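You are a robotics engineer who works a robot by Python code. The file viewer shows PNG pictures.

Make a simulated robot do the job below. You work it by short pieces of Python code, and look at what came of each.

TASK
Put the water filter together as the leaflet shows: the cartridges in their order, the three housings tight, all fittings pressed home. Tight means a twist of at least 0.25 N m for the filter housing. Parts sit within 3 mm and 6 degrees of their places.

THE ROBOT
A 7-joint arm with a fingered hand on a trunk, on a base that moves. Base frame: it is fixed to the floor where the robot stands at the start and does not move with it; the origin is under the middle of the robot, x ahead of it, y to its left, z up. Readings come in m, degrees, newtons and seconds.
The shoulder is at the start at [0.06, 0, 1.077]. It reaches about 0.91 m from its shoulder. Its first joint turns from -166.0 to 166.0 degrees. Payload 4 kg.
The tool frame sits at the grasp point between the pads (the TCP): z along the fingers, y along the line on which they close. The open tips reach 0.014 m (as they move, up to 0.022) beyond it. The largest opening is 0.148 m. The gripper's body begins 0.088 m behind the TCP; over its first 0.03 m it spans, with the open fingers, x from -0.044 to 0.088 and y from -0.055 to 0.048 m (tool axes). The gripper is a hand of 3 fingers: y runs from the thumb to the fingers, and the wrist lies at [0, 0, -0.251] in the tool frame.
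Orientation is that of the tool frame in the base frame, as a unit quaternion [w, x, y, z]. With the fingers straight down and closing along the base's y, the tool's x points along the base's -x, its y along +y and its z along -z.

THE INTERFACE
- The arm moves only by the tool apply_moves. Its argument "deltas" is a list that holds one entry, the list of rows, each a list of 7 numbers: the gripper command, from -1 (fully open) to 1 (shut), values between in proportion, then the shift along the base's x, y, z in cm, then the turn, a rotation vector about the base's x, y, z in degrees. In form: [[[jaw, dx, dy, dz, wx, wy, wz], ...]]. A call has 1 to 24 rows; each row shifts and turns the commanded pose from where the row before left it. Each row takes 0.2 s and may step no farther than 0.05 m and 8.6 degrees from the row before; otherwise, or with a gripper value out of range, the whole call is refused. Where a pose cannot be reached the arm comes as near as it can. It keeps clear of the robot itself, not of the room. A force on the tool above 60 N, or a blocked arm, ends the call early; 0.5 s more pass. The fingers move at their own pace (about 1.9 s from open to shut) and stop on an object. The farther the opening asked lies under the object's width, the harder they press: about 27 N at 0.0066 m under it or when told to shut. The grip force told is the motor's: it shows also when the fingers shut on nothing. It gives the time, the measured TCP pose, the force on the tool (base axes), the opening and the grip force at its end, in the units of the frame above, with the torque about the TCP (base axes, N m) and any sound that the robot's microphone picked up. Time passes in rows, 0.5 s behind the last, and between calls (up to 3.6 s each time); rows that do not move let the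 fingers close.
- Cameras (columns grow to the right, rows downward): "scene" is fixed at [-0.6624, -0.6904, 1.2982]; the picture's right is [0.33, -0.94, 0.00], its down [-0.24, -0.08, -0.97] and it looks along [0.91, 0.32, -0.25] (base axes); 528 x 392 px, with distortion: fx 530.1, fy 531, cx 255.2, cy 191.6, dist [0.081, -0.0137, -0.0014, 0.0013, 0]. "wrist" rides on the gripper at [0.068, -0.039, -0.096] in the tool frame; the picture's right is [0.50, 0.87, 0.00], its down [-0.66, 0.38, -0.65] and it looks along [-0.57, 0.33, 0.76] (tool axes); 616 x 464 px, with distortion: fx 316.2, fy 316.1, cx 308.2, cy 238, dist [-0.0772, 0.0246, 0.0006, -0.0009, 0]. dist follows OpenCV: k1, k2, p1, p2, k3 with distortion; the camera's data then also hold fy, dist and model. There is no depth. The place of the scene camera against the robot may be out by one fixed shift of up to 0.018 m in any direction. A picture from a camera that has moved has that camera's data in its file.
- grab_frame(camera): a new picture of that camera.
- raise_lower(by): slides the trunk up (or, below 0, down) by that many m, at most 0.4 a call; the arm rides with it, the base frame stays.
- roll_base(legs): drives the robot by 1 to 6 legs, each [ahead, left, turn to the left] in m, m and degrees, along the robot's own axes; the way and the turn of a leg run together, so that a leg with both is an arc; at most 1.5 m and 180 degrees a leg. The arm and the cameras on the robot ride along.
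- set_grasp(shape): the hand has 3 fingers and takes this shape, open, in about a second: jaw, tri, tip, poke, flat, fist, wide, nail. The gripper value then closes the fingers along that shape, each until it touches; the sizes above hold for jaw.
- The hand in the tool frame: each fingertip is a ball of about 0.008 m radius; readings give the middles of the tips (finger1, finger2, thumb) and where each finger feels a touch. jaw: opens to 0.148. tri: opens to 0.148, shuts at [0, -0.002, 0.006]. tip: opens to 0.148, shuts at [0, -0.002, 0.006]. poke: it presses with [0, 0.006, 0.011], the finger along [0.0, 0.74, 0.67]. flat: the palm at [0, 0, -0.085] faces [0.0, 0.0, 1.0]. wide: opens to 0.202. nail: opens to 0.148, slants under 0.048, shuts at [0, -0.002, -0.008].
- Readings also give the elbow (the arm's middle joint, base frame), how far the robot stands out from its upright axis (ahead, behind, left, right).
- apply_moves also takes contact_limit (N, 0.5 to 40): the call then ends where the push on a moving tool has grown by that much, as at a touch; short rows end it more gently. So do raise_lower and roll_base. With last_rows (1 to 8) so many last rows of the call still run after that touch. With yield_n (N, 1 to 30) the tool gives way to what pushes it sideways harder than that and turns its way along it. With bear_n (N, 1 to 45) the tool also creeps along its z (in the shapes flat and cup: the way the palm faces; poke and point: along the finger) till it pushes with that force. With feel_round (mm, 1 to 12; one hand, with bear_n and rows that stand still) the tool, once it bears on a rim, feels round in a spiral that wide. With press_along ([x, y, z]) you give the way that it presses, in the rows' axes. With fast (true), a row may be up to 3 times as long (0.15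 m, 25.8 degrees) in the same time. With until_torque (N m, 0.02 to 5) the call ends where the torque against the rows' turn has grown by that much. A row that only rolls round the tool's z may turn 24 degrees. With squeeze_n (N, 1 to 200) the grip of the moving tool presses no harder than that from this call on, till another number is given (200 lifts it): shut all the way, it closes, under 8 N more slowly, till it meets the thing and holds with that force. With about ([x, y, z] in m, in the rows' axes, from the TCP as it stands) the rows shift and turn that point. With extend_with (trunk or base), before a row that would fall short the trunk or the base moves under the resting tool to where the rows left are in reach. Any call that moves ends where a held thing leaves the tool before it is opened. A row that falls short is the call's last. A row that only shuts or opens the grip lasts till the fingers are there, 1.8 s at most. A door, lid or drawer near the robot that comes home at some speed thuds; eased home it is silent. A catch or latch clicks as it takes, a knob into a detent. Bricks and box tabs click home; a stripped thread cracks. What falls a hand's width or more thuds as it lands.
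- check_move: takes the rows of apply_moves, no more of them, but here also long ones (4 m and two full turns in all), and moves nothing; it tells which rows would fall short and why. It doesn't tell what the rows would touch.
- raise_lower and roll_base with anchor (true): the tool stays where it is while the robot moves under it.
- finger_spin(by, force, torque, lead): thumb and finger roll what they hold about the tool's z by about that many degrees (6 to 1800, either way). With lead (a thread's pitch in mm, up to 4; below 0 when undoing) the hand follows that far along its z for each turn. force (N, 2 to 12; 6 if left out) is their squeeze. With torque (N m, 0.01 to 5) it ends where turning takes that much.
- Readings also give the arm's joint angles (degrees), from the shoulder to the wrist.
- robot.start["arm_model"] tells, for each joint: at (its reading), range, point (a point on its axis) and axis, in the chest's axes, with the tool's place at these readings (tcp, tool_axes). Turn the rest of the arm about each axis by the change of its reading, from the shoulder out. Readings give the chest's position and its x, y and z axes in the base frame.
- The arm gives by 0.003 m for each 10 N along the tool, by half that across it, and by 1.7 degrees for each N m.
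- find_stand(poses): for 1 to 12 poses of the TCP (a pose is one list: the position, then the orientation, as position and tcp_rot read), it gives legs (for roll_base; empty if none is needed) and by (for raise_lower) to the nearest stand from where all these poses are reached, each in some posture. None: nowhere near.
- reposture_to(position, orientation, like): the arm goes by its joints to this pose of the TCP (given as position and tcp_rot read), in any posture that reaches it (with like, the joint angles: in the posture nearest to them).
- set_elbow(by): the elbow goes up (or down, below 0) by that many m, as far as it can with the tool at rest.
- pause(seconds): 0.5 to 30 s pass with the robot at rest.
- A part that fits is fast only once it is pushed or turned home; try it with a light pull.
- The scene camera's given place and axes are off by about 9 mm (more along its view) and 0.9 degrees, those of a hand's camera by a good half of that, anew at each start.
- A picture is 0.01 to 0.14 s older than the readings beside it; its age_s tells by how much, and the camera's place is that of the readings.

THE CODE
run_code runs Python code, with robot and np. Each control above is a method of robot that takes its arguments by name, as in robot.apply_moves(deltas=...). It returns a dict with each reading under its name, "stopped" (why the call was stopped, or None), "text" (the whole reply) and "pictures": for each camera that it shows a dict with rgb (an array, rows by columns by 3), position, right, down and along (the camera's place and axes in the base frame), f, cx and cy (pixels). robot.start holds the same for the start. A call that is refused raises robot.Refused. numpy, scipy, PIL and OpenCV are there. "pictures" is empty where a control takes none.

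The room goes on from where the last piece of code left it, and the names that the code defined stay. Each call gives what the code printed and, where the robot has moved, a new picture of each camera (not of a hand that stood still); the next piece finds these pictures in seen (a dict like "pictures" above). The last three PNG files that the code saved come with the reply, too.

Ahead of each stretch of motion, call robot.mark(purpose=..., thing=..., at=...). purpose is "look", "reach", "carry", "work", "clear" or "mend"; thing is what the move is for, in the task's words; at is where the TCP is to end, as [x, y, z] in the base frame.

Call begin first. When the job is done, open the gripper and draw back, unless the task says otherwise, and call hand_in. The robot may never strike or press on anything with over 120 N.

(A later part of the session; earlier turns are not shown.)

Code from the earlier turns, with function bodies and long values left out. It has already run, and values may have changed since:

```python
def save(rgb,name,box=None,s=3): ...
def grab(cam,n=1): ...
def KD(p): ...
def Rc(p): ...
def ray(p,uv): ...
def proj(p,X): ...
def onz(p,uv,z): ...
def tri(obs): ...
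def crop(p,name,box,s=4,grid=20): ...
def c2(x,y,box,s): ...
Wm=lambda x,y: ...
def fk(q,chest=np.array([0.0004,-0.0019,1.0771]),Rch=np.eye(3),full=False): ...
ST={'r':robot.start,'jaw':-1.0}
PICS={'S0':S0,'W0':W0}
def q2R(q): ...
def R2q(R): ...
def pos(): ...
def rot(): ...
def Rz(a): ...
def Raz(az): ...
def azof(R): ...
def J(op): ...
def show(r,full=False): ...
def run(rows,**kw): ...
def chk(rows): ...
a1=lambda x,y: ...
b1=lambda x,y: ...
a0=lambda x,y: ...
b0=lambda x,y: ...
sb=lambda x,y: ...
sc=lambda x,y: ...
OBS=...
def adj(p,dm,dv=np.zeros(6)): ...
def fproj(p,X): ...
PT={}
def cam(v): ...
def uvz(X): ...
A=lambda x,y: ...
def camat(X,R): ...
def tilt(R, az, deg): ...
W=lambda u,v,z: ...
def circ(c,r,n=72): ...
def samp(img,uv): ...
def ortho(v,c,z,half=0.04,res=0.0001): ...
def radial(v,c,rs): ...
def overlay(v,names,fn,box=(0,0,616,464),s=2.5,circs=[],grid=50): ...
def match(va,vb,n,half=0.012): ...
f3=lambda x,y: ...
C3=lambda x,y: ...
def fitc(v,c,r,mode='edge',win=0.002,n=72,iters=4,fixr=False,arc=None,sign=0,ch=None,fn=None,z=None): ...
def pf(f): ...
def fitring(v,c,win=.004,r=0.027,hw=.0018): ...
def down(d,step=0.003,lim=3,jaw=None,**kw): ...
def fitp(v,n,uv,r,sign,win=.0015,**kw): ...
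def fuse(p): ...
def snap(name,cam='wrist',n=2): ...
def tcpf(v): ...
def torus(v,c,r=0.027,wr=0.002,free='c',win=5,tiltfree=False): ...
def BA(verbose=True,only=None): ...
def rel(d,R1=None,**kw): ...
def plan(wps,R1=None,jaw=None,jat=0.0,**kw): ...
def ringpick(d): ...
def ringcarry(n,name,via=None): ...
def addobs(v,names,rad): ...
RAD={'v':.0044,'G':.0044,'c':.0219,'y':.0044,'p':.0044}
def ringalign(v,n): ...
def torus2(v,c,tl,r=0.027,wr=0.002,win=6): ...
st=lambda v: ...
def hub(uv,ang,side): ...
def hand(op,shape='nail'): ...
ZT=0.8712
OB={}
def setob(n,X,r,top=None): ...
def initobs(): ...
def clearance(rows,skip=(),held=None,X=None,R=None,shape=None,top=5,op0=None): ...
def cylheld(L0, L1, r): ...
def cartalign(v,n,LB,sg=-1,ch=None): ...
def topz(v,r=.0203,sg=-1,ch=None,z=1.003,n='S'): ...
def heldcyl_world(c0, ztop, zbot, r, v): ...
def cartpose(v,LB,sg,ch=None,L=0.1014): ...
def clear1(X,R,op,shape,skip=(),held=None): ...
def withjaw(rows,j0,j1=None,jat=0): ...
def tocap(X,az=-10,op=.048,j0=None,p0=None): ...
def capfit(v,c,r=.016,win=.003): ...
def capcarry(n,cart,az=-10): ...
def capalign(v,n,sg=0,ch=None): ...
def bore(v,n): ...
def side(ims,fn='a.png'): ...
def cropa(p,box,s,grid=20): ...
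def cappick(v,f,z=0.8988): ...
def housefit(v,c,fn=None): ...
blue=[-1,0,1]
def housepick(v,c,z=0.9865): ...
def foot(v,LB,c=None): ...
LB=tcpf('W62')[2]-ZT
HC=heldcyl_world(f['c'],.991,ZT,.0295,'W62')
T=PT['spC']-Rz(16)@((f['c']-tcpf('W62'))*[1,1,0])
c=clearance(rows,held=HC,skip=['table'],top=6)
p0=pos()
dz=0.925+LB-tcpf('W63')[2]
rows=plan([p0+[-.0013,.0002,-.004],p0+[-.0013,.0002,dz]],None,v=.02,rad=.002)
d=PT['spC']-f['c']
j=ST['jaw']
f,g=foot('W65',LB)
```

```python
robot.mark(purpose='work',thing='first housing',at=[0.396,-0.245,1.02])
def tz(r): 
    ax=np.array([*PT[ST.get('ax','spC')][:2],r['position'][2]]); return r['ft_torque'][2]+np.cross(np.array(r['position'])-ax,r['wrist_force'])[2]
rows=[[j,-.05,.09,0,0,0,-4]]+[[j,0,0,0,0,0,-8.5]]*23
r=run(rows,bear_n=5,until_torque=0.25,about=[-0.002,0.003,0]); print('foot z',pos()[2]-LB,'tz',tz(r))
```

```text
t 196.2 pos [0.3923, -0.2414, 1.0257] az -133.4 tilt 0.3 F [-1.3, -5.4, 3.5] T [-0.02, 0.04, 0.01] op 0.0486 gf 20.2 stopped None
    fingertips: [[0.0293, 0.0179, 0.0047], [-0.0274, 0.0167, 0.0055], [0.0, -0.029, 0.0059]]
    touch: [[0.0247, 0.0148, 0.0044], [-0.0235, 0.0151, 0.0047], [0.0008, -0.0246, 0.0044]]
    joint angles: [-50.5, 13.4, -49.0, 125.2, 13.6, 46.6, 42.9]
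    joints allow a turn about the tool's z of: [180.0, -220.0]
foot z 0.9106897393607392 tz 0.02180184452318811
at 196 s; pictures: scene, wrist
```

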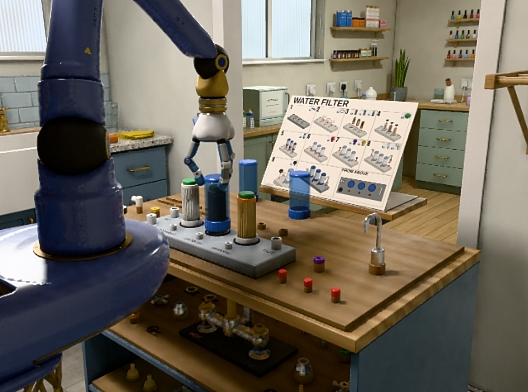

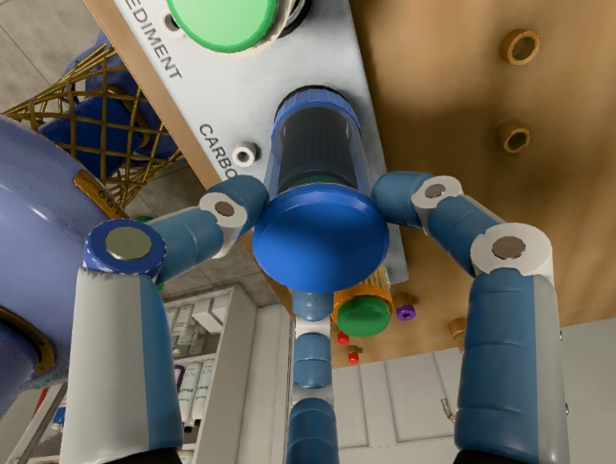

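```python
print(ST.keys()); print({k:np.round(v,4) for k,v in PT.items()})
print(OB)
print(pos(),azof(rot()))
```

```text
dict_keys(['r', 'jaw'])
{'GP': array([ 0.4053, -0.0683,  0.9227]), 'IN': array([ 0.4693, -0.0965,  0.9227]), 'OUT': array([ 0.3364, -0.3987,  0.9227]), 'black': array([ 0.6436, -0.4674,  0.9711]), 'colC': array([ 0.3939, -0.2438,  0.9149]), 'colM': array([ 0.3576, -0.3262,  0.9149]), 'colS': array([ 0.4304, -0.1614,  0.9149]), 'g1': array([ 0.5591, -0.2401,  0.8932]), 'g2': array([ 0.5309, -0.3039,  0.8931]), 'g3': array([ 0.5022, -0.3679,  0.8932]), 'gauge': array([0.4587, 0.054 , 0.9159]), 'h1': array([ 0.6697, -0.1713,  0.99  ]), 'h2': array([ 0.76  , -0.1886,  0.99  ]), 'h3': array([ 0.6564, -0.369 ,  0.99  ]), 'orange': array([ 0.419, -0.554,  0.971]), 'purple': array([ 0.3166, -0.4934,  0.8987]), 'r1': array([ 0.2422, -0.4388,  0.8945]), 'r2': array([ 0.2177, -0.4934,  0.8944]), 'r3': array([ 0.1934, -0.5486,  0.8944]), 'ringA': array([ 0.4362, -0.4709,  0.8731]), 'ringB': array([ 0.5516, -0.4679,  0.8731]), 'ringC': array([ 0.5029, -0.6075,  0.8731]), 'spC': array([ 0.3939, -0.2437,  0.9272]), 'spM': array([ 0.3575, -0.3261,  0.9272]), 'spS': array([ 0.4303, -0.1614,  0.9272]), 'vC': array([ 0.3425, -0.2209,  0.9126]), 'vM': array([ 0.3062, -0.3034,  0.9126]), 'vS': array([ 0.3788, -0.1386,  0.9126]), 'white': array([ 0.6894, -0.2656,  0.9711]), 'yellow': array([ 0.5298, -0.0086,  0.8988]), 'ringB2': array([ 0.5292, -0.5462,  0.8731]), 'faucet': array([ 0.343, -0.603,  1.   ]), 'elbow': array([0.563, 0.062, 0.915])}
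{'h2': (array([ 0.762, -0.189]), 0.029, np.float64(0.992)), 'h3': (array([ 0.659, -0.37 ]), 0.029, np.float64(0.992)), 'r1': (array([ 0.2417, -0.4386]), 0.0085, np.float64(0.8945401651305657)), 'r2': (array([ 0.2172, -0.4931]), 0.0085, np.float64(0.8945245831026479)), 'r3': (array([ 0.1929, -0.5483]), 0.0085, np.float64(0.8945066058298651)), 'purple': (array([ 0.316 , -0.4933]), 0.0115, np.float64(0.8987521676337611)), 'yellow': (array([ 0.5305, -0.0084]), 0.0115, np.float64(0.8980137446223159)), 'IN': (array([ 0.4689, -0.0968]), 0.0115, np.float64(0.9227920803805966)), 'OUT': (array([ 0.3359, -0.3987]), 0.0115, np.float64(0.9227748343056288)), 'GP': (array([ 0.405 , -0.0686]), 0.0115, np.float64(0.9227452971317427)), 'vS': (array([ 0.3783, -0.1389]), 0.0085, np.float64(0.9127086641226423)), 'vC': (array([ 0.342 , -0.2211]), 0.0085, np.float64(0.9127167430109033)), 'vM': (array([ 0.3057, -0.3034]), 0.0085, np.float64(0.9127147637086195)), 'colS': (array([ 0.4299, -0.1617]), 0.024, np.float64(0.9150456144489169)), 'colC': (array([ 0.3934, -0.244 ]), 0.024, np.float64(0.9149847833670992)), 'colM': (array([ 0.3571, -0.3262]), 0.024, np.float64(0.9150228356075076)), 'gauge': (array([0.4586, 0.0538]), 0.021, np.float64(0.9157850228478918)), 'elbow': (array([0.563, 0.062]), 0.03, np.float64(0.915)), 'faucet': (array([ 0.343, -0.603]), 0.016, np.float64(1.0)), 'spout': (array([ 0.3155, -0.5909]), 0.025, np.float64(1.0)), 'white': (array([ 0.4303, -0.1615]), 0.0205, 1.01), 'black': (array([ 0.3938, -0.2438]), 0.0205, 1.01), 'orange': (array([ 0.3574, -0.3262]), 0.0205, 1.01)}
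[ 0.3923 -0.2414  1.0257] -133.44798767092576
at 196 s; pictures: none, as the robot has not moved
```

```python
snap('W66'); snap('S66','scene')
from PIL import Image
Image.fromarray(PICS['W66']['rgb'].astype(np.uint8)).resize((1232,928),Image.LANCZOS).save('a.png')
Image.fromarray(PICS['S66']['rgb'].astype(np.uint8)).resize((1584,1176),Image.LANCZOS).save('b.png')
print(ST['r']['text'])
f,g=foot('W66',LB,c=PT['spC'])
```

```text
time: 196.2
position: [0.3923, -0.2414, 1.0257]
tcp_rot: [0.003, 0.99, 0.144, 0.0]
wrist_force: [-1.3, -5.4, 3.5]
ft_torque: [-0.02, 0.04, 0.01]
opening: 0.0486
grasp_force: 20.2
shape: jaw
fingertips: [[0.0293, 0.0179, 0.0047], [-0.0274, 0.0167, 0.0055], [0.0, -0.029, 0.0059]]
touch: [[0.0247, 0.0148, 0.0044], [-0.0235, 0.0151, 0.0047], [0.0008, -0.0246, 0.0044]]
joint angles: [-50.5, 13.4, -49.0, 125.2, 13.6, 46.6, 42.9]
elbow: [0.1655, -0.1166, 1.4709]
joints allow a turn about the tool's z of: [180.0, -220.0]
trunk travel left (down, up): [-0.585, 0.005]
robot x, y, heading: [0.006, -0.1095, -23.8]
stands out: [0.477, 0.338, 0.342, 0.262]
chest position: [0.0063, -0.1132, 1.1496]
chest axes: [[0.9173, -0.3982, 0.0], [0.3982, 0.9173, 0.0005], [-0.0002, -0.0004, 1.0]]
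foot c [ 0.3929 -0.2451  0.9111] r 29.50 n 26 rms 0.19 uv [315.8 132.2] [ 0.0011 -0.0035 -0.115 ]
lid c [ 0.3919 -0.2461  1.0271] r 28.45 n 21 rms 0.09 uv [320.1 247.9] [ 0.0001 -0.0045  0.001 ]
at 196 s; pictures: a.png, b.png
```

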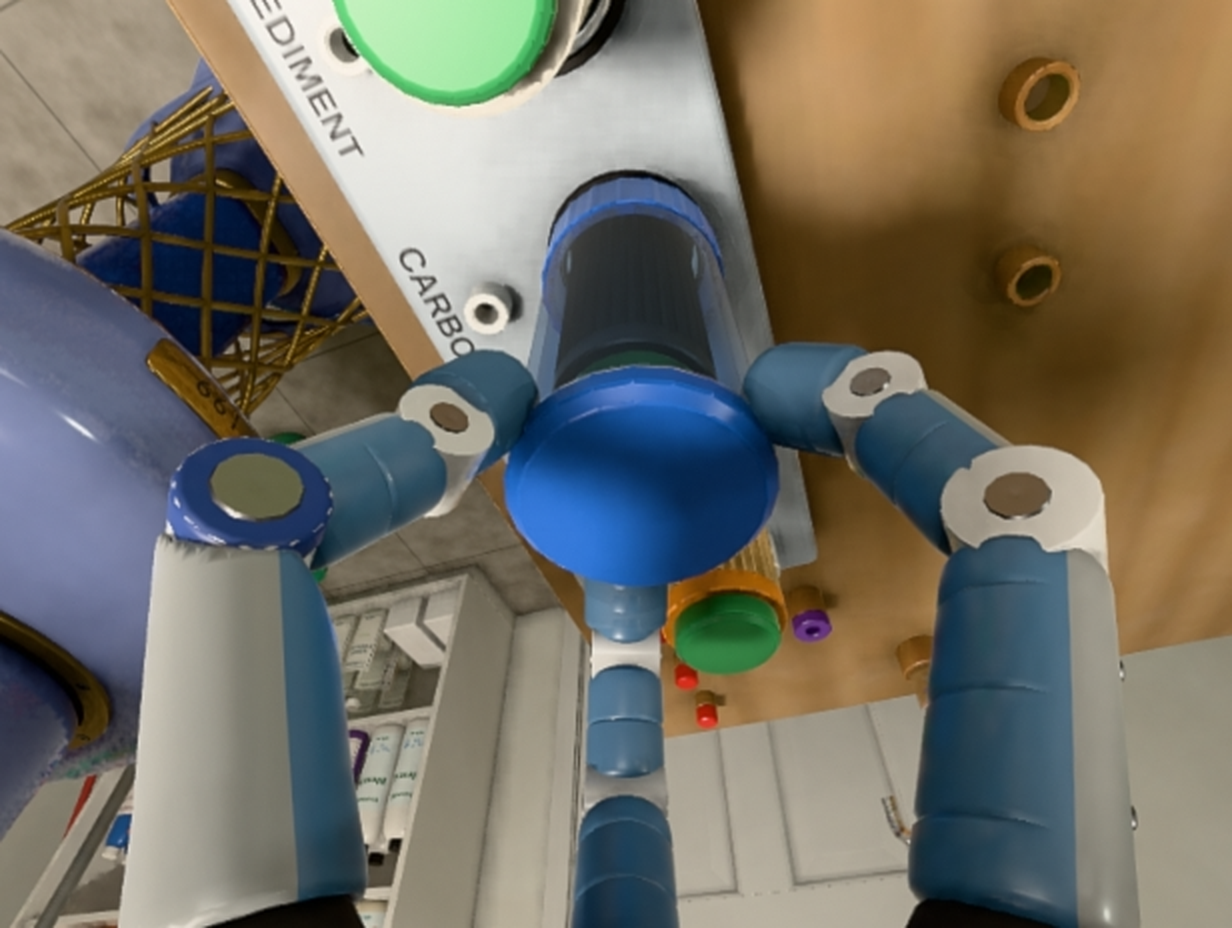

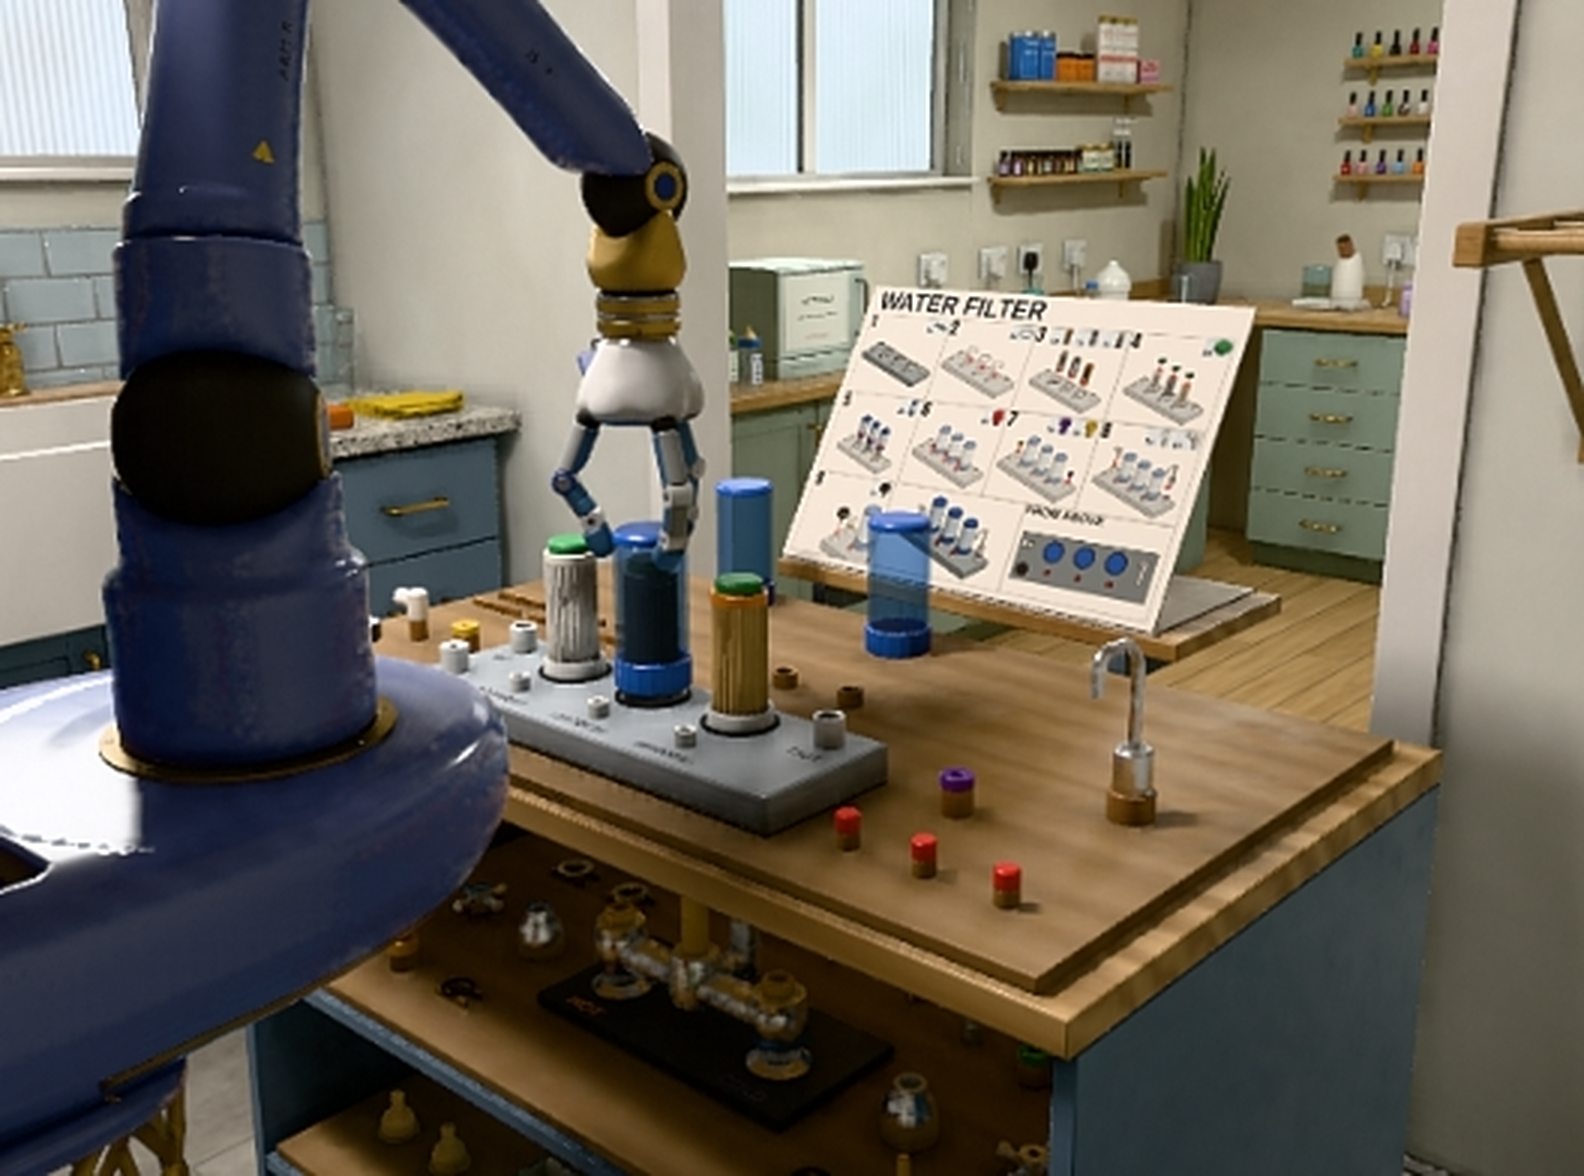

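```python
robot.mark(purpose='work',thing='filter housing on CARBON',at=[0.3935,-0.2440,1.024])
n=12
rows=[[1,0,0,0,0,0,-12.0]]*n
print(chk(rows))
try:
    r=run(rows,bear_n=4,until_torque=0.2,about=[0.0013,-0.0026,0])
    print(tz(r))
except robot.Refused as e: print('refused',e)
```

```text
every row is in reach
t 199.1 pos [0.3964, -0.244, 1.0235] az 82.4 tilt 0.1 F [0.4, -1.4, 3.3] T [-0.1, 0.03, 0.02] op 0.0492 gf 19.7 stopped None
    fingertips: [[0.0297, 0.0165, 0.0042], [-0.0269, 0.0167, 0.0053], [0.0003, -0.0292, 0.0059]]
    touch: [[0.0253, 0.0148, 0.0051], [-0.0228, 0.0155, 0.0043], [0.0011, -0.0247, 0.0057]]
    joint angles: [-70.1, 30.9, -78.4, 124.1, 37.6, 55.4, 164.2]
    joints allow a turn about the tool's z of: [30.0, -360.0]
0.01664637373989764
at 199 s; pictures: scene, wrist
```

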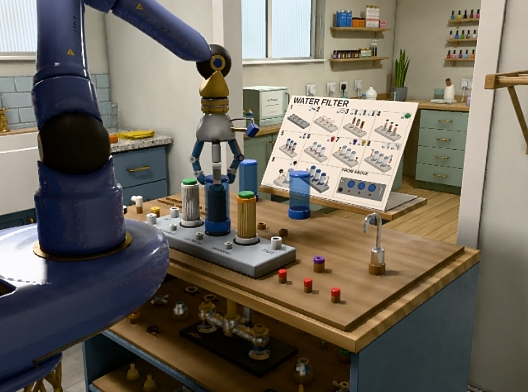

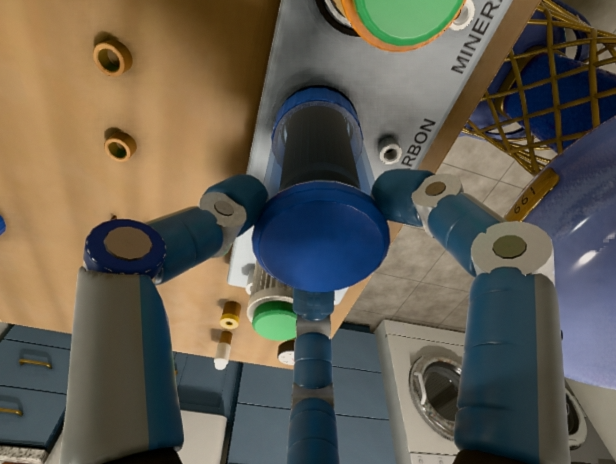

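```python
robot.mark(purpose='reach',thing='filter housing on CARBON',at=[0.396,-0.243,1.0245])
jo=J(0.066)
ab=[PT['spC'][0]-0.3964,PT['spC'][1]+0.2440,0]
rows=[[jo,0,0,0,0,0,0],[jo,0,0,0.12,0,0,8]]+[[jo,0,0,0,0,0,24]]*13+[[jo,0,0,0,0,0,12]]
print(chk(rows)); clearance(rows)
r=run(rows,about=ab)
snap('W67'); f,g=foot('W67',pos()[2]-0.9085,c=PT['spC'])
```

```text
every row is in reach
clearance mm: black 5 (f1tip, row 1), white 19 (f1tip, row 11), orange 20 (f2tip, row 9), colC 94 (f1tip, row 1), colS 97 (f2tip, row 1)
t 203.6 pos [0.3951, -0.2442, 1.0249] az 54.7 tilt 0.3 F [0.1, 0.6, 0.3] T [0.02, 0.01, 0.0] op 0.0668 gf 0.1 stopped None
    fingertips: [[0.0348, 0.0215, 0.0066], [-0.0354, 0.0215, 0.005], [0.0005, -0.0414, 0.0054]]
    joint angles: [-20.3, 10.6, -16.0, 124.1, 3.9, 46.0, -136.4]
    joints allow a turn about the tool's z of: [360.0, -40.0]
foot c [ 0.3939 -0.2424  0.9081] r 29.50 n 26 rms 0.18 uv [313.5 130.1] [-0.0013  0.0017 -0.1164]
lid c [ 0.3954 -0.2401  1.0241] r 29.04 n 22 rms 0.09 uv [316.8 245. ] [ 0.0002  0.004  -0.0004]
at 204 s; pictures: scene, wrist
```

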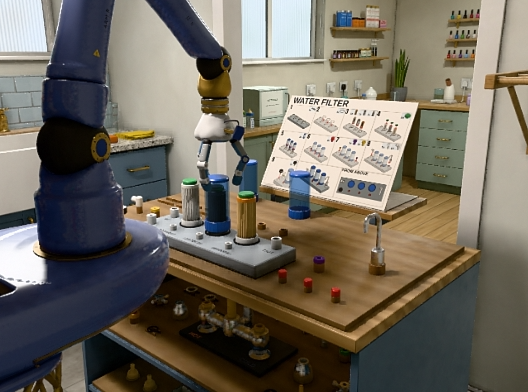

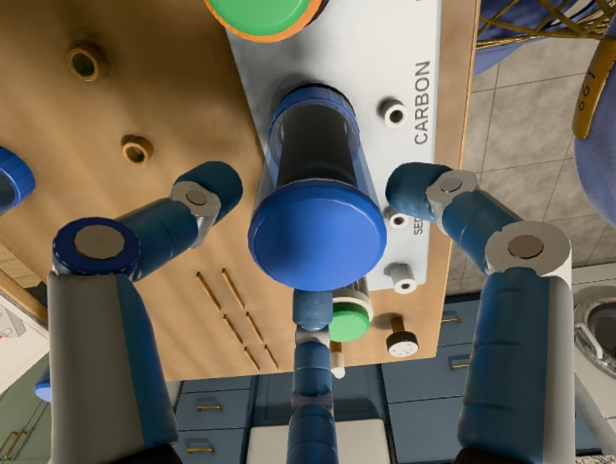

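```python
robot.mark(purpose='work',thing='filter housing on CARBON',at=[0.3938,-0.2438,1.021])
r=run([[1,0,0,0,0,0,0]],squeeze_n=20)
ab=[PT['spC'][0]-r['position'][0],PT['spC'][1]-r['position'][1],0]; print(ab)
```

```text
t 204.9 pos [0.3953, -0.2447, 1.0247] az 54.4 tilt 0.3 F [0.4, -0.9, -0.5] T [-0.04, -0.01, 0.04] op 0.0493 gf 19.5 stopped None
    mean force: [-0.1, -0.37, 0.19]
    fingertips: [[0.0301, 0.0168, 0.0062], [-0.0285, 0.016, 0.0054], [0.0001, -0.032, 0.0065]]
    touch: [[0.0255, 0.015, 0.0068], [-0.0231, 0.0146, 0.0052], [0.0015, -0.0259, 0.0062]]
    joint angles: [-20.3, 10.6, -16.1, 124.1, 3.9, 46.0, -136.2]
    joints allow a turn about the tool's z of: [360.0, -40.0]
[np.float64(-0.0013741146554919204), np.float64(0.0009753356439657912), 0]
at 205 s; pictures: scene, wrist
```

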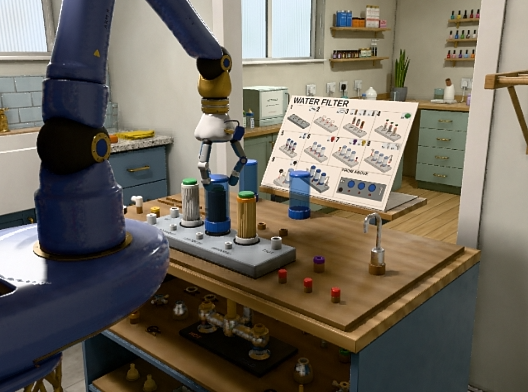

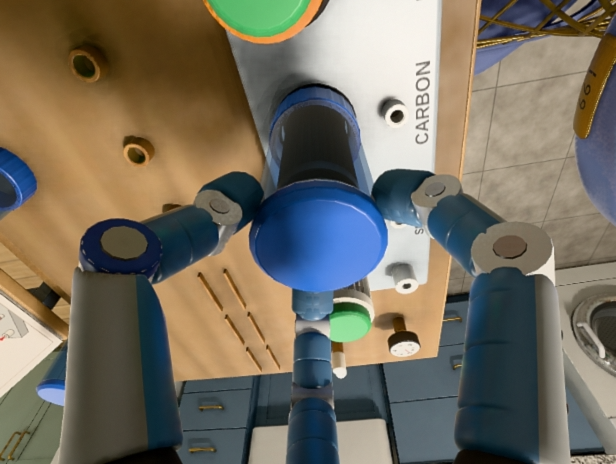

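```python
rows=[[1,0,0,0,0,0,-10.0]]*24
r=run(rows,bear_n=3,until_torque=0.15,about=[-0.0012,0.0009,0]); print(tz(r))
```

```text
t 210.1 pos [0.3949, -0.2412, 1.0214] az 174.5 tilt 0.1 F [-2.2, 2.1, 2.6] T [-0.04, 0.03, 0.0] op 0.0492 gf 19.5 stopped None
    fingertips: [[0.0305, 0.0173, 0.0052], [-0.027, 0.0165, 0.0046], [0.0001, -0.0302, 0.005]]
    touch: [[0.025, 0.0164, 0.0057], [-0.0237, 0.0153, 0.0054], [0.0012, -0.0247, 0.0047]]
    joint angles: [-47.8, 14.2, -46.5, 124.9, 14.2, 46.3, 94.2]
    joints allow a turn about the tool's z of: [120.0, -280.0]
0.007599902359808276
at 210 s; pictures: scene, wrist
```

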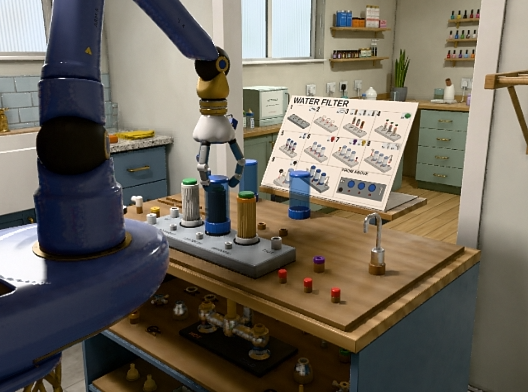

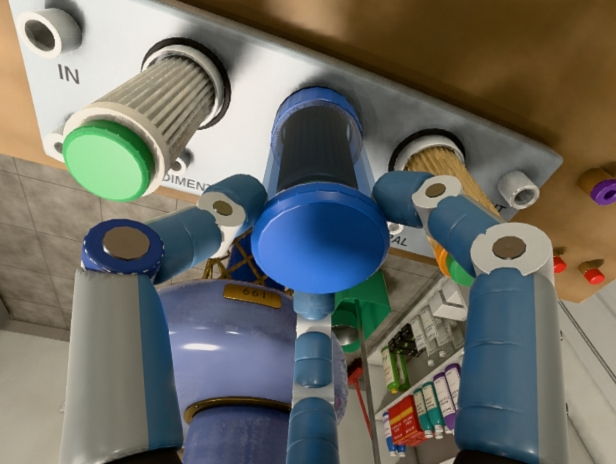

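```python
rows=[[1,0,0,0,0,0,-7.0]]*16
r=run(rows,bear_n=3,until_torque=0.25,about=[-0.0012,-0.002,0]); print(tz(r))
```

```text
t 213.7 pos [0.3957, -0.2459, 1.0208] az 62.5 tilt 0.3 F [2.9, 1.4, 1.7] T [0.03, 0.02, 0.05] op 0.0492 gf 20.5 stopped None
    fingertips: [[0.0289, 0.0173, 0.0053], [-0.027, 0.0165, 0.0046], [0.0001, -0.0302, 0.005]]
    touch: [[0.0247, 0.0159, 0.0049], [-0.0227, 0.0152, 0.0042], [0.0002, -0.0246, 0.0051]]
    joint angles: [-71.9, 41.6, -85.8, 124.6, 48.5, 62.2, 173.8]
    joints allow a turn about the tool's z of: [10.0, -360.0]
0.05879223388518952
at 214 s; pictures: scene, wrist
```

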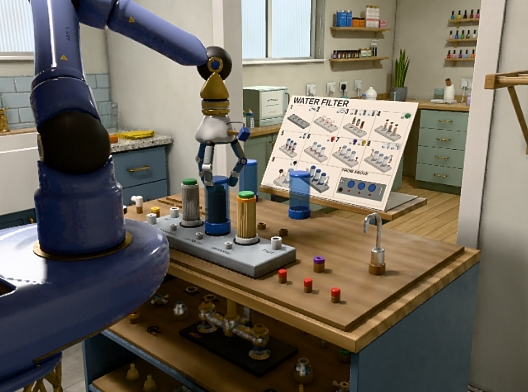

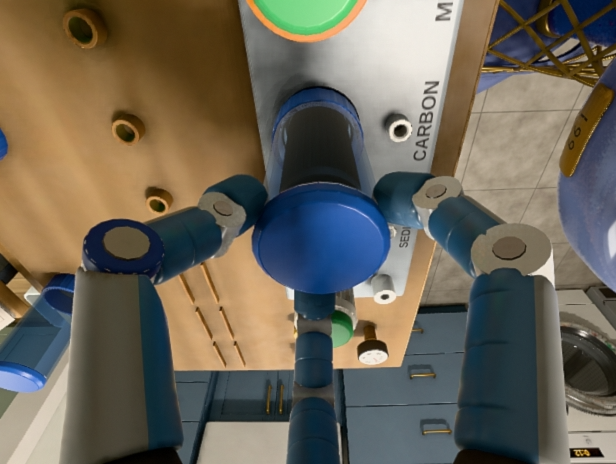

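```python
snap('S67','scene',4); snap('W68')
def cr(v,X,w=30,s=14):
    p=PICS[v]; uv=fproj(cam(v),np.array(X,float)); x,y=int(uv[0]),int(uv[1])
    im=Image.fromarray(np.clip(p.get('f32',p['rgb']),0,255).astype(np.uint8)).crop((x-w,y-w,x+w,y+w)).resize((2*w*s,2*w*s),Image.BICUBIC); return im
a=cr('S66',[0.3938,-0.2438,0.92],35,10); b=cr('S67',[0.3938,-0.2438,0.92],35,10)
im=Image.new('RGB',(1400,700)); im.paste(a,(0,0)); im.paste(b,(700,0)); im.save('a.png')
cr('W68',[0.3938,-0.2438,0.905],70,7).save('b.png')
```

```text
at 214 s; pictures: a.png, b.png
```

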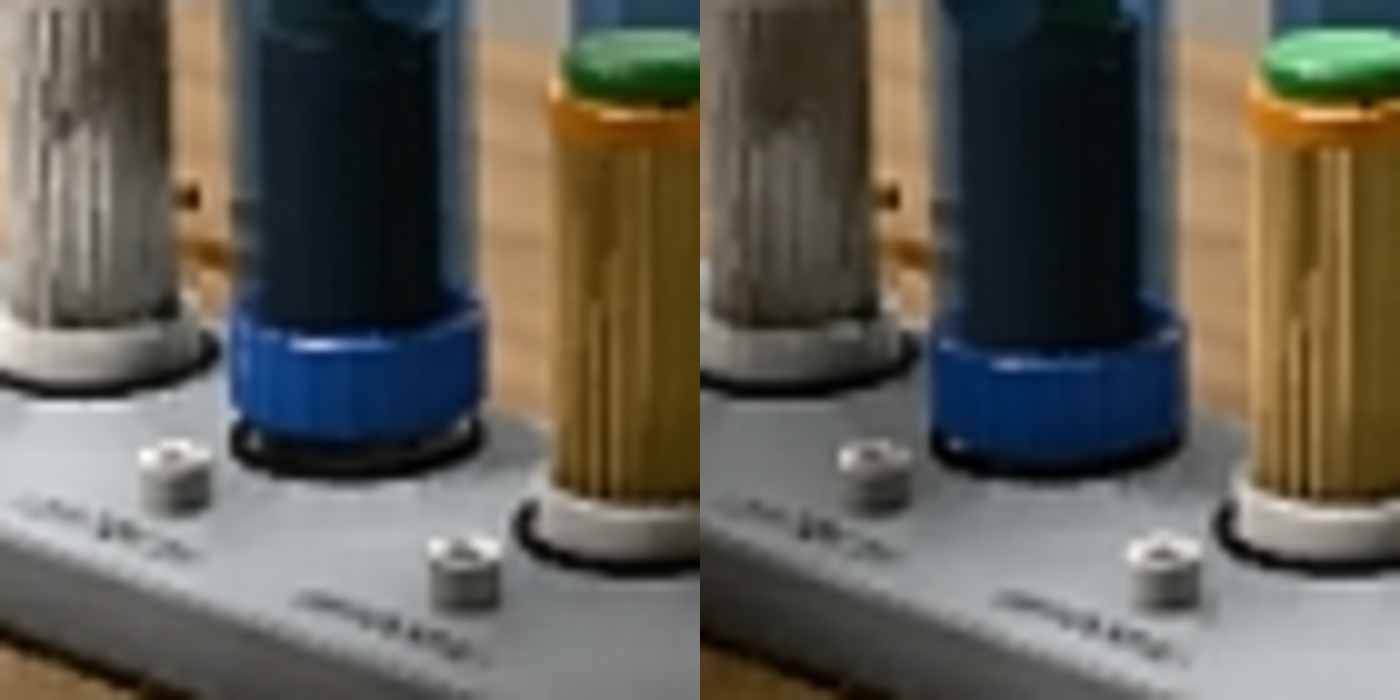

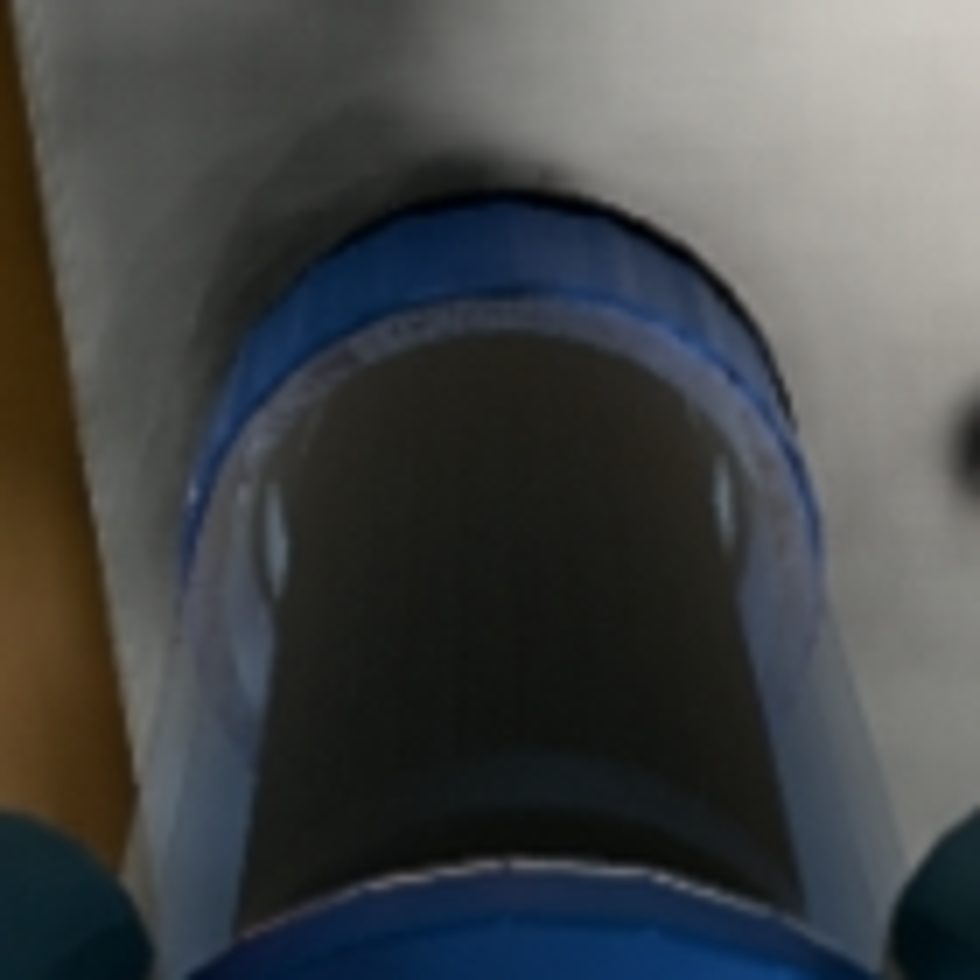

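```python
robot.mark(purpose='reach',thing='filter housing on CARBON',at=[0.3945,-0.2425,1.0215])
jo=J(0.066)
ab=[-0.0015,0.0017,0]
rows=[[jo,0,0,0,0,0,0],[jo,0,0,0.1,0,0,10]]+[[jo,0,0,0,0,0,24]]*9+[[jo,0,0,0,0,0,14]]
print(chk(rows)); clearance(rows)
r=run(rows,about=ab)
robot.mark(purpose='work',thing='filter housing on CARBON',at=[0.3938,-0.2438,1.020])
r=run([[1,0,0,0,0,0,0]],squeeze_n=20)
ab=[PT['spC'][0]-r['position'][0],PT['spC'][1]-r['position'][1],0]; print(ab)
```

```text
every row is in reach
clearance mm: black 4 (f1tip, row 1), orange 17 (f1tip, row 5), white 18 (f2tip, row 2), colC 91 (f1tip, row 1), colS 94 (f2tip, row 2)
t 217.4 pos [0.3917, -0.2454, 1.021] az -57.2 tilt 0.4 F [0.4, -0.5, -0.2] T [-0.03, 0.01, -0.02] op 0.066 gf 0.1 stopped None
    fingertips: [[0.0355, 0.0198, 0.0058], [-0.0361, 0.0197, 0.0058], [-0.0001, -0.0408, 0.0058]]
    joint angles: [-38.9, 12.4, -37.2, 125.1, 10.9, 45.7, -31.6]
    joints allow a turn about the tool's z of: [250.0, -150.0]
t 218.9 pos [0.3919, -0.2454, 1.0205] az -57.6 tilt 0.5 F [0.9, -0.1, -0.1] T [0.02, 0.01, -0.05] op 0.0496 gf 19.7 stopped None
    mean force: [0.51, 0.13, 0.24]
    fingertips: [[0.0282, 0.0169, 0.0048], [-0.0287, 0.0159, 0.0058], [-0.0006, -0.0299, 0.0063]]
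    touch: [[0.026, 0.0141, 0.0051], [-0.0245, 0.0143, 0.006], [0.0002, -0.0251, 0.005]]
    joint angles: [-38.9, 12.5, -37.3, 125.1, 11.0, 45.7, -31.4]
    joints allow a turn about the tool's z of: [250.0, -150.0]
[np.float64(0.0020258853445080383), np.float64(0.0016753356439657974), 0]
at 219 s; pictures: scene, wrist
```

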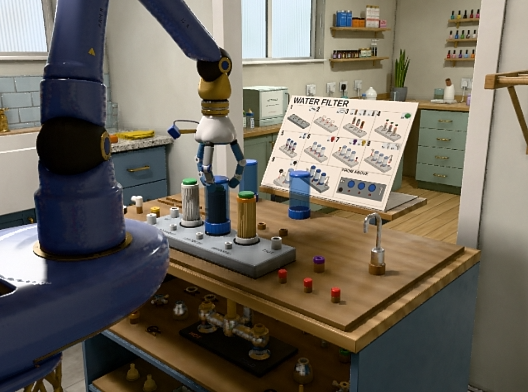

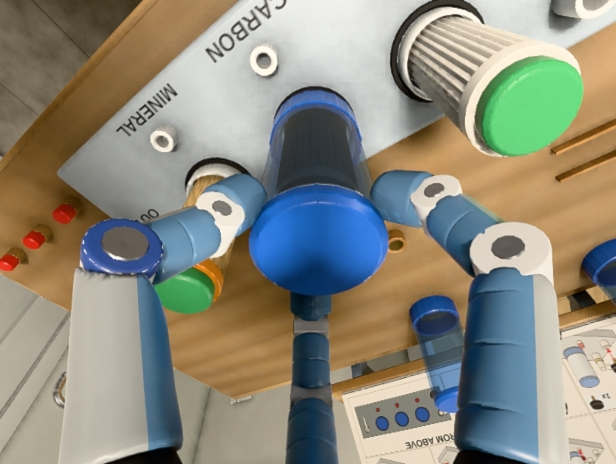

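```python
rows=[[1,0,0,0,0,0,-6.0]]*24
r=run(rows,bear_n=3,until_torque=0.3,about=[0.0018,0.0015,0]); print(tz(r)); print(r['text'])
```

```text
t 224.1 pos [0.3943, -0.2419, 1.0183] az 158.4 tilt 0.3 F [2.3, -0.8, 1.8] T [-0.11, -0.02, 0.08] op 0.0498 gf 20.7 stopped None
    fingertips: [[0.0313, 0.0174, 0.0061], [-0.0271, 0.0169, 0.0057], [-0.0006, -0.0299, 0.0063]]
    touch: [[0.0271, 0.014, 0.006], [-0.0221, 0.0155, 0.0053], [0.0009, -0.0257, 0.0053]]
    joint angles: [-60.7, 19.4, -62.4, 125.4, 23.6, 47.5, 101.5]
    joints allow a turn about the tool's z of: [110.0, -290.0]
0.07550398025672779
time: 224.1
position: [0.3943, -0.2419, 1.0183]
tcp_rot: [0.0, 0.9, -0.435, 0.003]
wrist_force: [2.3, -0.8, 1.8]
ft_torque: [-0.11, -0.02, 0.08]
opening: 0.0498
grasp_force: 20.7
shape: jaw
fingertips: [[0.0313, 0.0174, 0.0061], [-0.0271, 0.0169, 0.0057], [-0.0006, -0.0299, 0.0063]]
touch: [[0.0271, 0.014, 0.006], [-0.0221, 0.0155, 0.0053], [0.0009, -0.0257, 0.0053]]
joint angles: [-60.7, 19.4, -62.4, 125.4, 23.6, 47.5, 101.5]
elbow: [0.1812, -0.0819, 1.4615]
joints allow a turn about the tool's z of: [110.0, -290.0]
trunk travel left (down, up): [-0.586, 0.004]
robot x, y, heading: [0.006, -0.1094, -23.8]
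stands out: [0.516, 0.338, 0.343, 0.262]
chest position: [0.0071, -0.1128, 1.1498]
chest axes: [[0.9174, -0.3981, -0.0004], [0.3981, 0.9174, -0.0001], [0.0004, -0.0001, 1.0]]
at 224 s; pictures: scene, wrist
```

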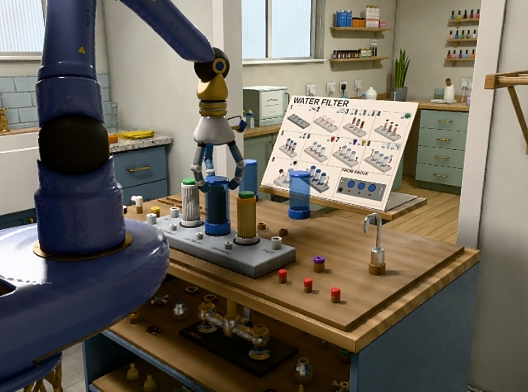

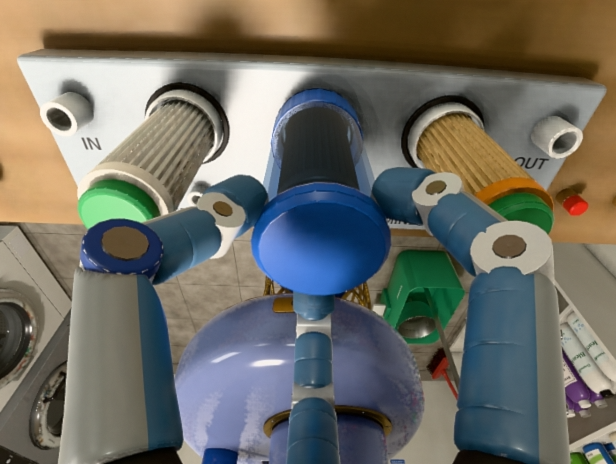

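```python
rows=[[1,0,0,0,0,0,-6.0]]*16
r=run(rows,bear_n=3,until_torque=0.27,about=[-0.0003,-0.002,0]); print(tz(r)); 
snap('S68','scene',4)
a=cr('S67',[0.3938,-0.2438,0.92],35,10); b=cr('S68',[0.3938,-0.2438,0.92],35,10)
im=Image.new('RGB',(1400,700)); im.paste(a,(0,0)); im.paste(b,(700,0)); im.save('a.png')
```

```text
t 227.7 pos [0.3962, -0.2438, 1.0172] az 62.3 tilt 0.3 F [1.1, -4.1, 3.8] T [0.01, 0.01, 0.05] op 0.0498 gf 20.2 stopped None
    fingertips: [[0.0303, 0.0163, 0.0049], [-0.0276, 0.0167, 0.006], [-0.0006, -0.0299, 0.0063]]
    touch: [[0.0256, 0.0154, 0.0052], [-0.0228, 0.0149, 0.0061], [-0.0008, -0.0248, 0.0039]]
    joint angles: [-72.1, 42.7, -85.9, 124.8, 49.4, 62.4, 173.7]
    joints allow a turn about the tool's z of: [10.0, -360.0]
0.040758999120845435
at 228 s; pictures: scene, wrist, a.png
```

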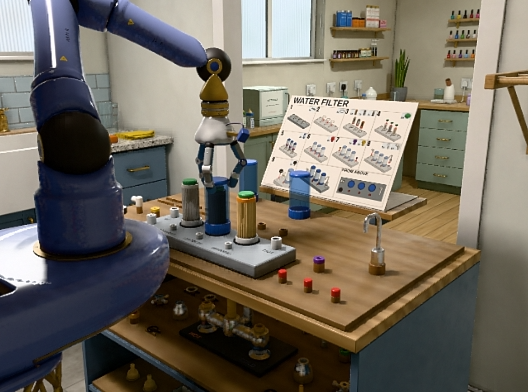

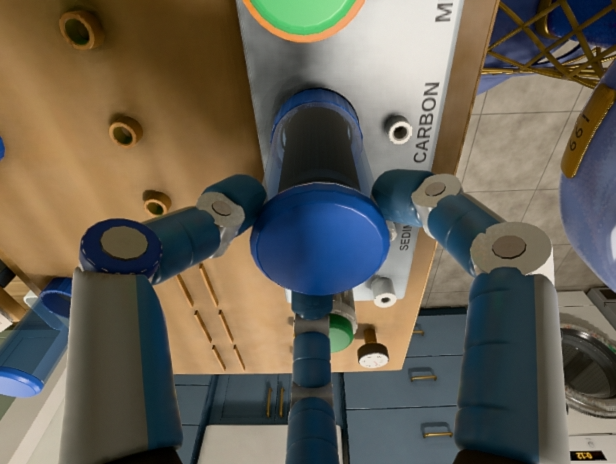

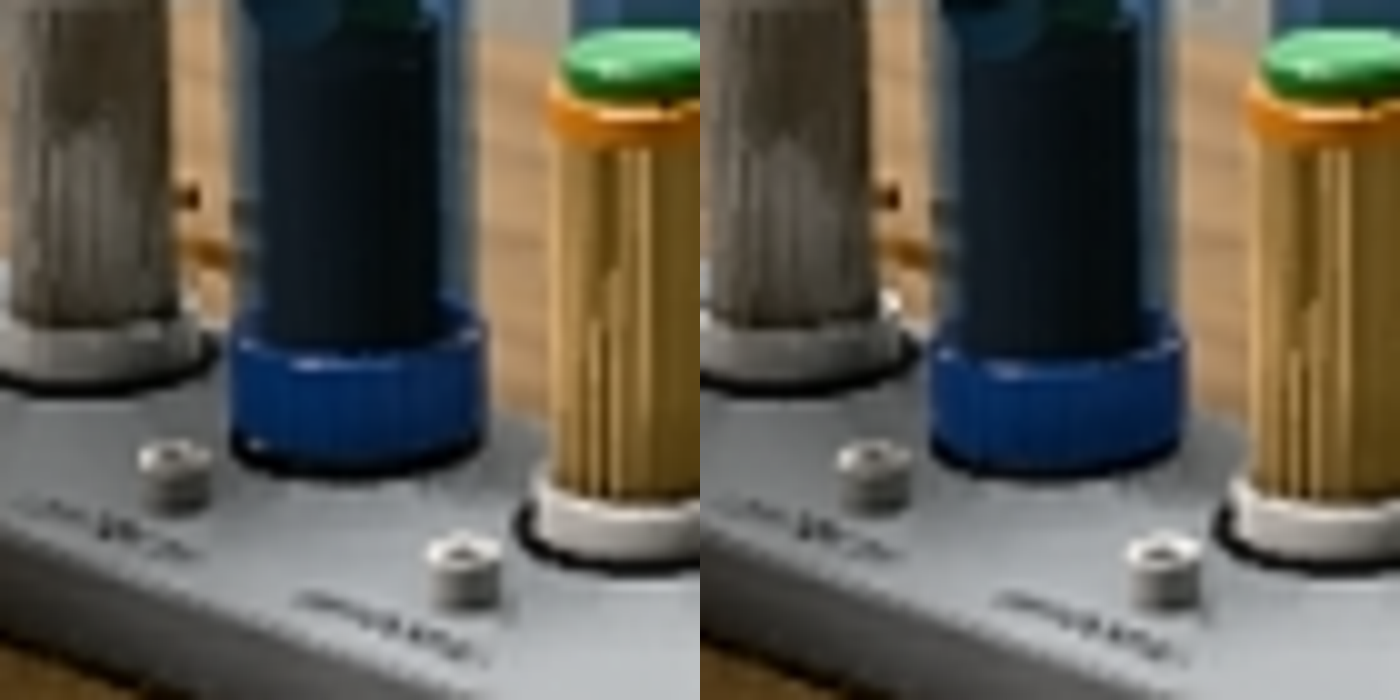

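```python
robot.mark(purpose='reach',thing='filter housing on CARBON',at=[0.392,-0.245,1.0185])
jo=J(0.066)
ab=[-0.0018,0.0004,0]
rows=[[jo,0,0,0,0,0,0],[jo,0,0,0.2,0,0,10]]+[[jo,0,0,0,0,0,24]]*10+[[jo,0,0,0,0,0,14]]
print(chk(rows)); clearance(rows)
r=run(rows,about=ab)
robot.mark(purpose='work',thing='filter housing on CARBON',at=[0.3938,-0.2438,1.017])
r=run([[1,0,0,0,0,0,0]],squeeze_n=20)
ab=[PT['spC'][0]-r['position'][0],PT['spC'][1]-r['position'][1],0]; print(ab)
ab=[ab[0]*.85,ab[1]*.85,0]
if np.hypot(*r['wrist_force'][:2])<4:
    r=run([[1,0,0,0,0,0,-6.0]]*24,bear_n=3,until_torque=0.28,about=ab); print(tz(r)); print(r['text'])
```

```text
every row is in reach
clearance mm: black 3 (f1tip, row 1), white 14 (f2tip, row 2), orange 17 (f2tip, row 10), colC 88 (f1tip, row 1), colS 90 (f2tip, row 1)
Traceback (most recent call last):
  File "code115", line 6, in <module>
    r=run(rows,about=ab)
  File "code7", line 52, in run
    r=robot.apply_moves(deltas=[rows[i:i+24]],**kw); ST['jaw']=rows[i:i+24][-1][0]; show(r)
Refused: row 2 steps farther than a row can; nothing moved
at 228 s; pictures: scene, wrist
```

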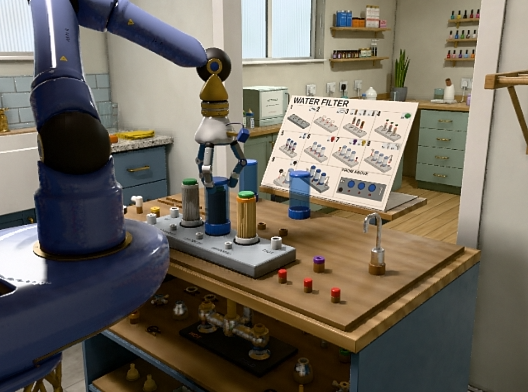

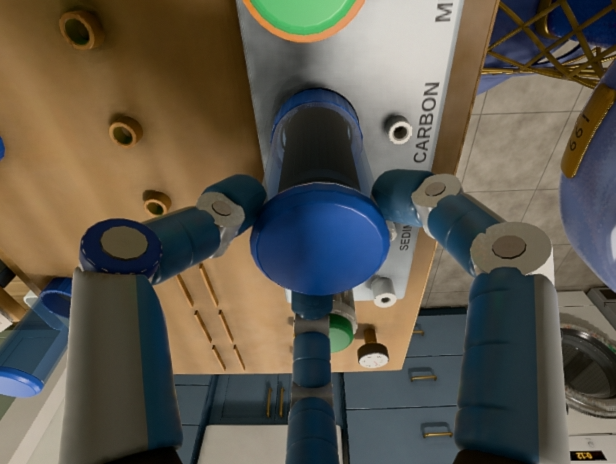

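```python
rows=[[jo,0,0,0,0,0,0],[jo,0,0,0.2,0,0,8]]+[[jo,0,0,0,0,0,24]]*10+[[jo,0,0,0,0,0,14]]
r=run(rows,about=[-0.0018,0.0004,0])
robot.mark(purpose='work',thing='filter housing on CARBON',at=[0.3938,-0.2438,1.017])
r=run([[1,0,0,0,0,0,0]],squeeze_n=20)
ab=[PT['spC'][0]-r['position'][0],PT['spC'][1]-r['position'][1],0]; print(ab)
ab=[ab[0]*.85,ab[1]*.85,0]
if np.hypot(*r['wrist_force'][:2])<4:
    r=run([[1,0,0,0,0,0,-6.0]]*24,bear_n=3,until_torque=0.28,about=ab); print(tz(r)); print(r['text'])
```

```text
t 231.6 pos [0.3916, -0.2435, 1.0169] az -35.1 tilt 0.1 F [-1.1, -0.6, -0.2] T [0.0, 0.02, 0.05] op 0.0668 gf 0.1 stopped None
    fingertips: [[0.0363, 0.0209, 0.0061], [-0.0349, 0.0208, 0.0064], [-0.0004, -0.0407, 0.0047]]
    joint angles: [-35.0, 12.0, -32.4, 125.4, 9.2, 44.6, -51.7]
    joints allow a turn about the tool's z of: [270.0, -130.0]
t 233.6 pos [0.3919, -0.2436, 1.0165] az -35.7 tilt 0.2 F [-0.1, -0.2, 0.7] T [0.02, 0.03, -0.02] op 0.0509 gf 19.7 stopped None
    mean force: [0.11, -0.24, 0.06]
    fingertips: [[0.0279, 0.0155, 0.0051], [-0.0279, 0.0162, 0.0062], [-0.0001, -0.0322, 0.0052]]
    touch: [[0.0245, 0.0131, 0.0052], [-0.0252, 0.0138, 0.0071], [-0.0002, -0.0269, 0.0047]]
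    joint angles: [-35.1, 12.1, -32.5, 125.4, 9.3, 44.7, -51.4]
    joints allow a turn about the tool's z of: [270.0, -130.0]
[np.float64(0.0020258853445080383), np.float64(-0.00012466435603419868), 0]
t 238.9 pos [0.3946, -0.243, 1.0163] az -179.8 tilt 0.1 F [-5.0, -1.3, 3.6] T [-0.04, 0.05, 0.02] op 0.0514 gf 19.2 stopped None
    fingertips: [[0.028, 0.0172, 0.0051], [-0.0295, 0.0161, 0.0061], [-0.0001, -0.0322, 0.0052]]
    touch: [[0.0237, 0.0137, 0.005], [-0.0249, 0.0139, 0.0068], [0.0002, -0.0269, 0.0056]]
    joint angles: [-55.1, 18.2, -56.0, 125.0, 20.8, 46.6, 82.1]
    joints allow a turn about the tool's z of: [130.0, -270.0]
0.022746972728031556
time: 238.9
position: [0.3946, -0.243, 1.0163]
tcp_rot: [0.0, 0.967, -0.257, -0.001]
wrist_force: [-5.0, -1.3, 3.6]
ft_torque: [-0.04, 0.05, 0.02]
opening: 0.0514
grasp_force: 19.2
shape: jaw
fingertips: [[0.028, 0.0172, 0.0051], [-0.0295, 0.0161, 0.0061], [-0.0001, -0.0322, 0.0052]]
touch: [[0.0237, 0.0137, 0.005], [-0.0249, 0.0139, 0.0068], [0.0002, -0.0269, 0.0056]]
joint angles: [-55.1, 18.2, -56.0, 125.0, 20.8, 46.6, 82.1]
elbow: [0.1837, -0.0954, 1.4669]
joints allow a turn about the tool's z of: [130.0, -270.0]
trunk travel left (down, up): [-0.586, 0.004]
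robot x, y, heading: [0.006, -0.1095, -23.8]
stands out: [0.507, 0.338, 0.342, 0.262]
chest position: [0.0046, -0.1124, 1.1512]
chest axes: [[0.9173, -0.3982, 0.0005], [0.3982, 0.9173, 0.0003], [-0.0006, 0.0, 1.0]]
at 239 s; pictures: scene, wrist
```

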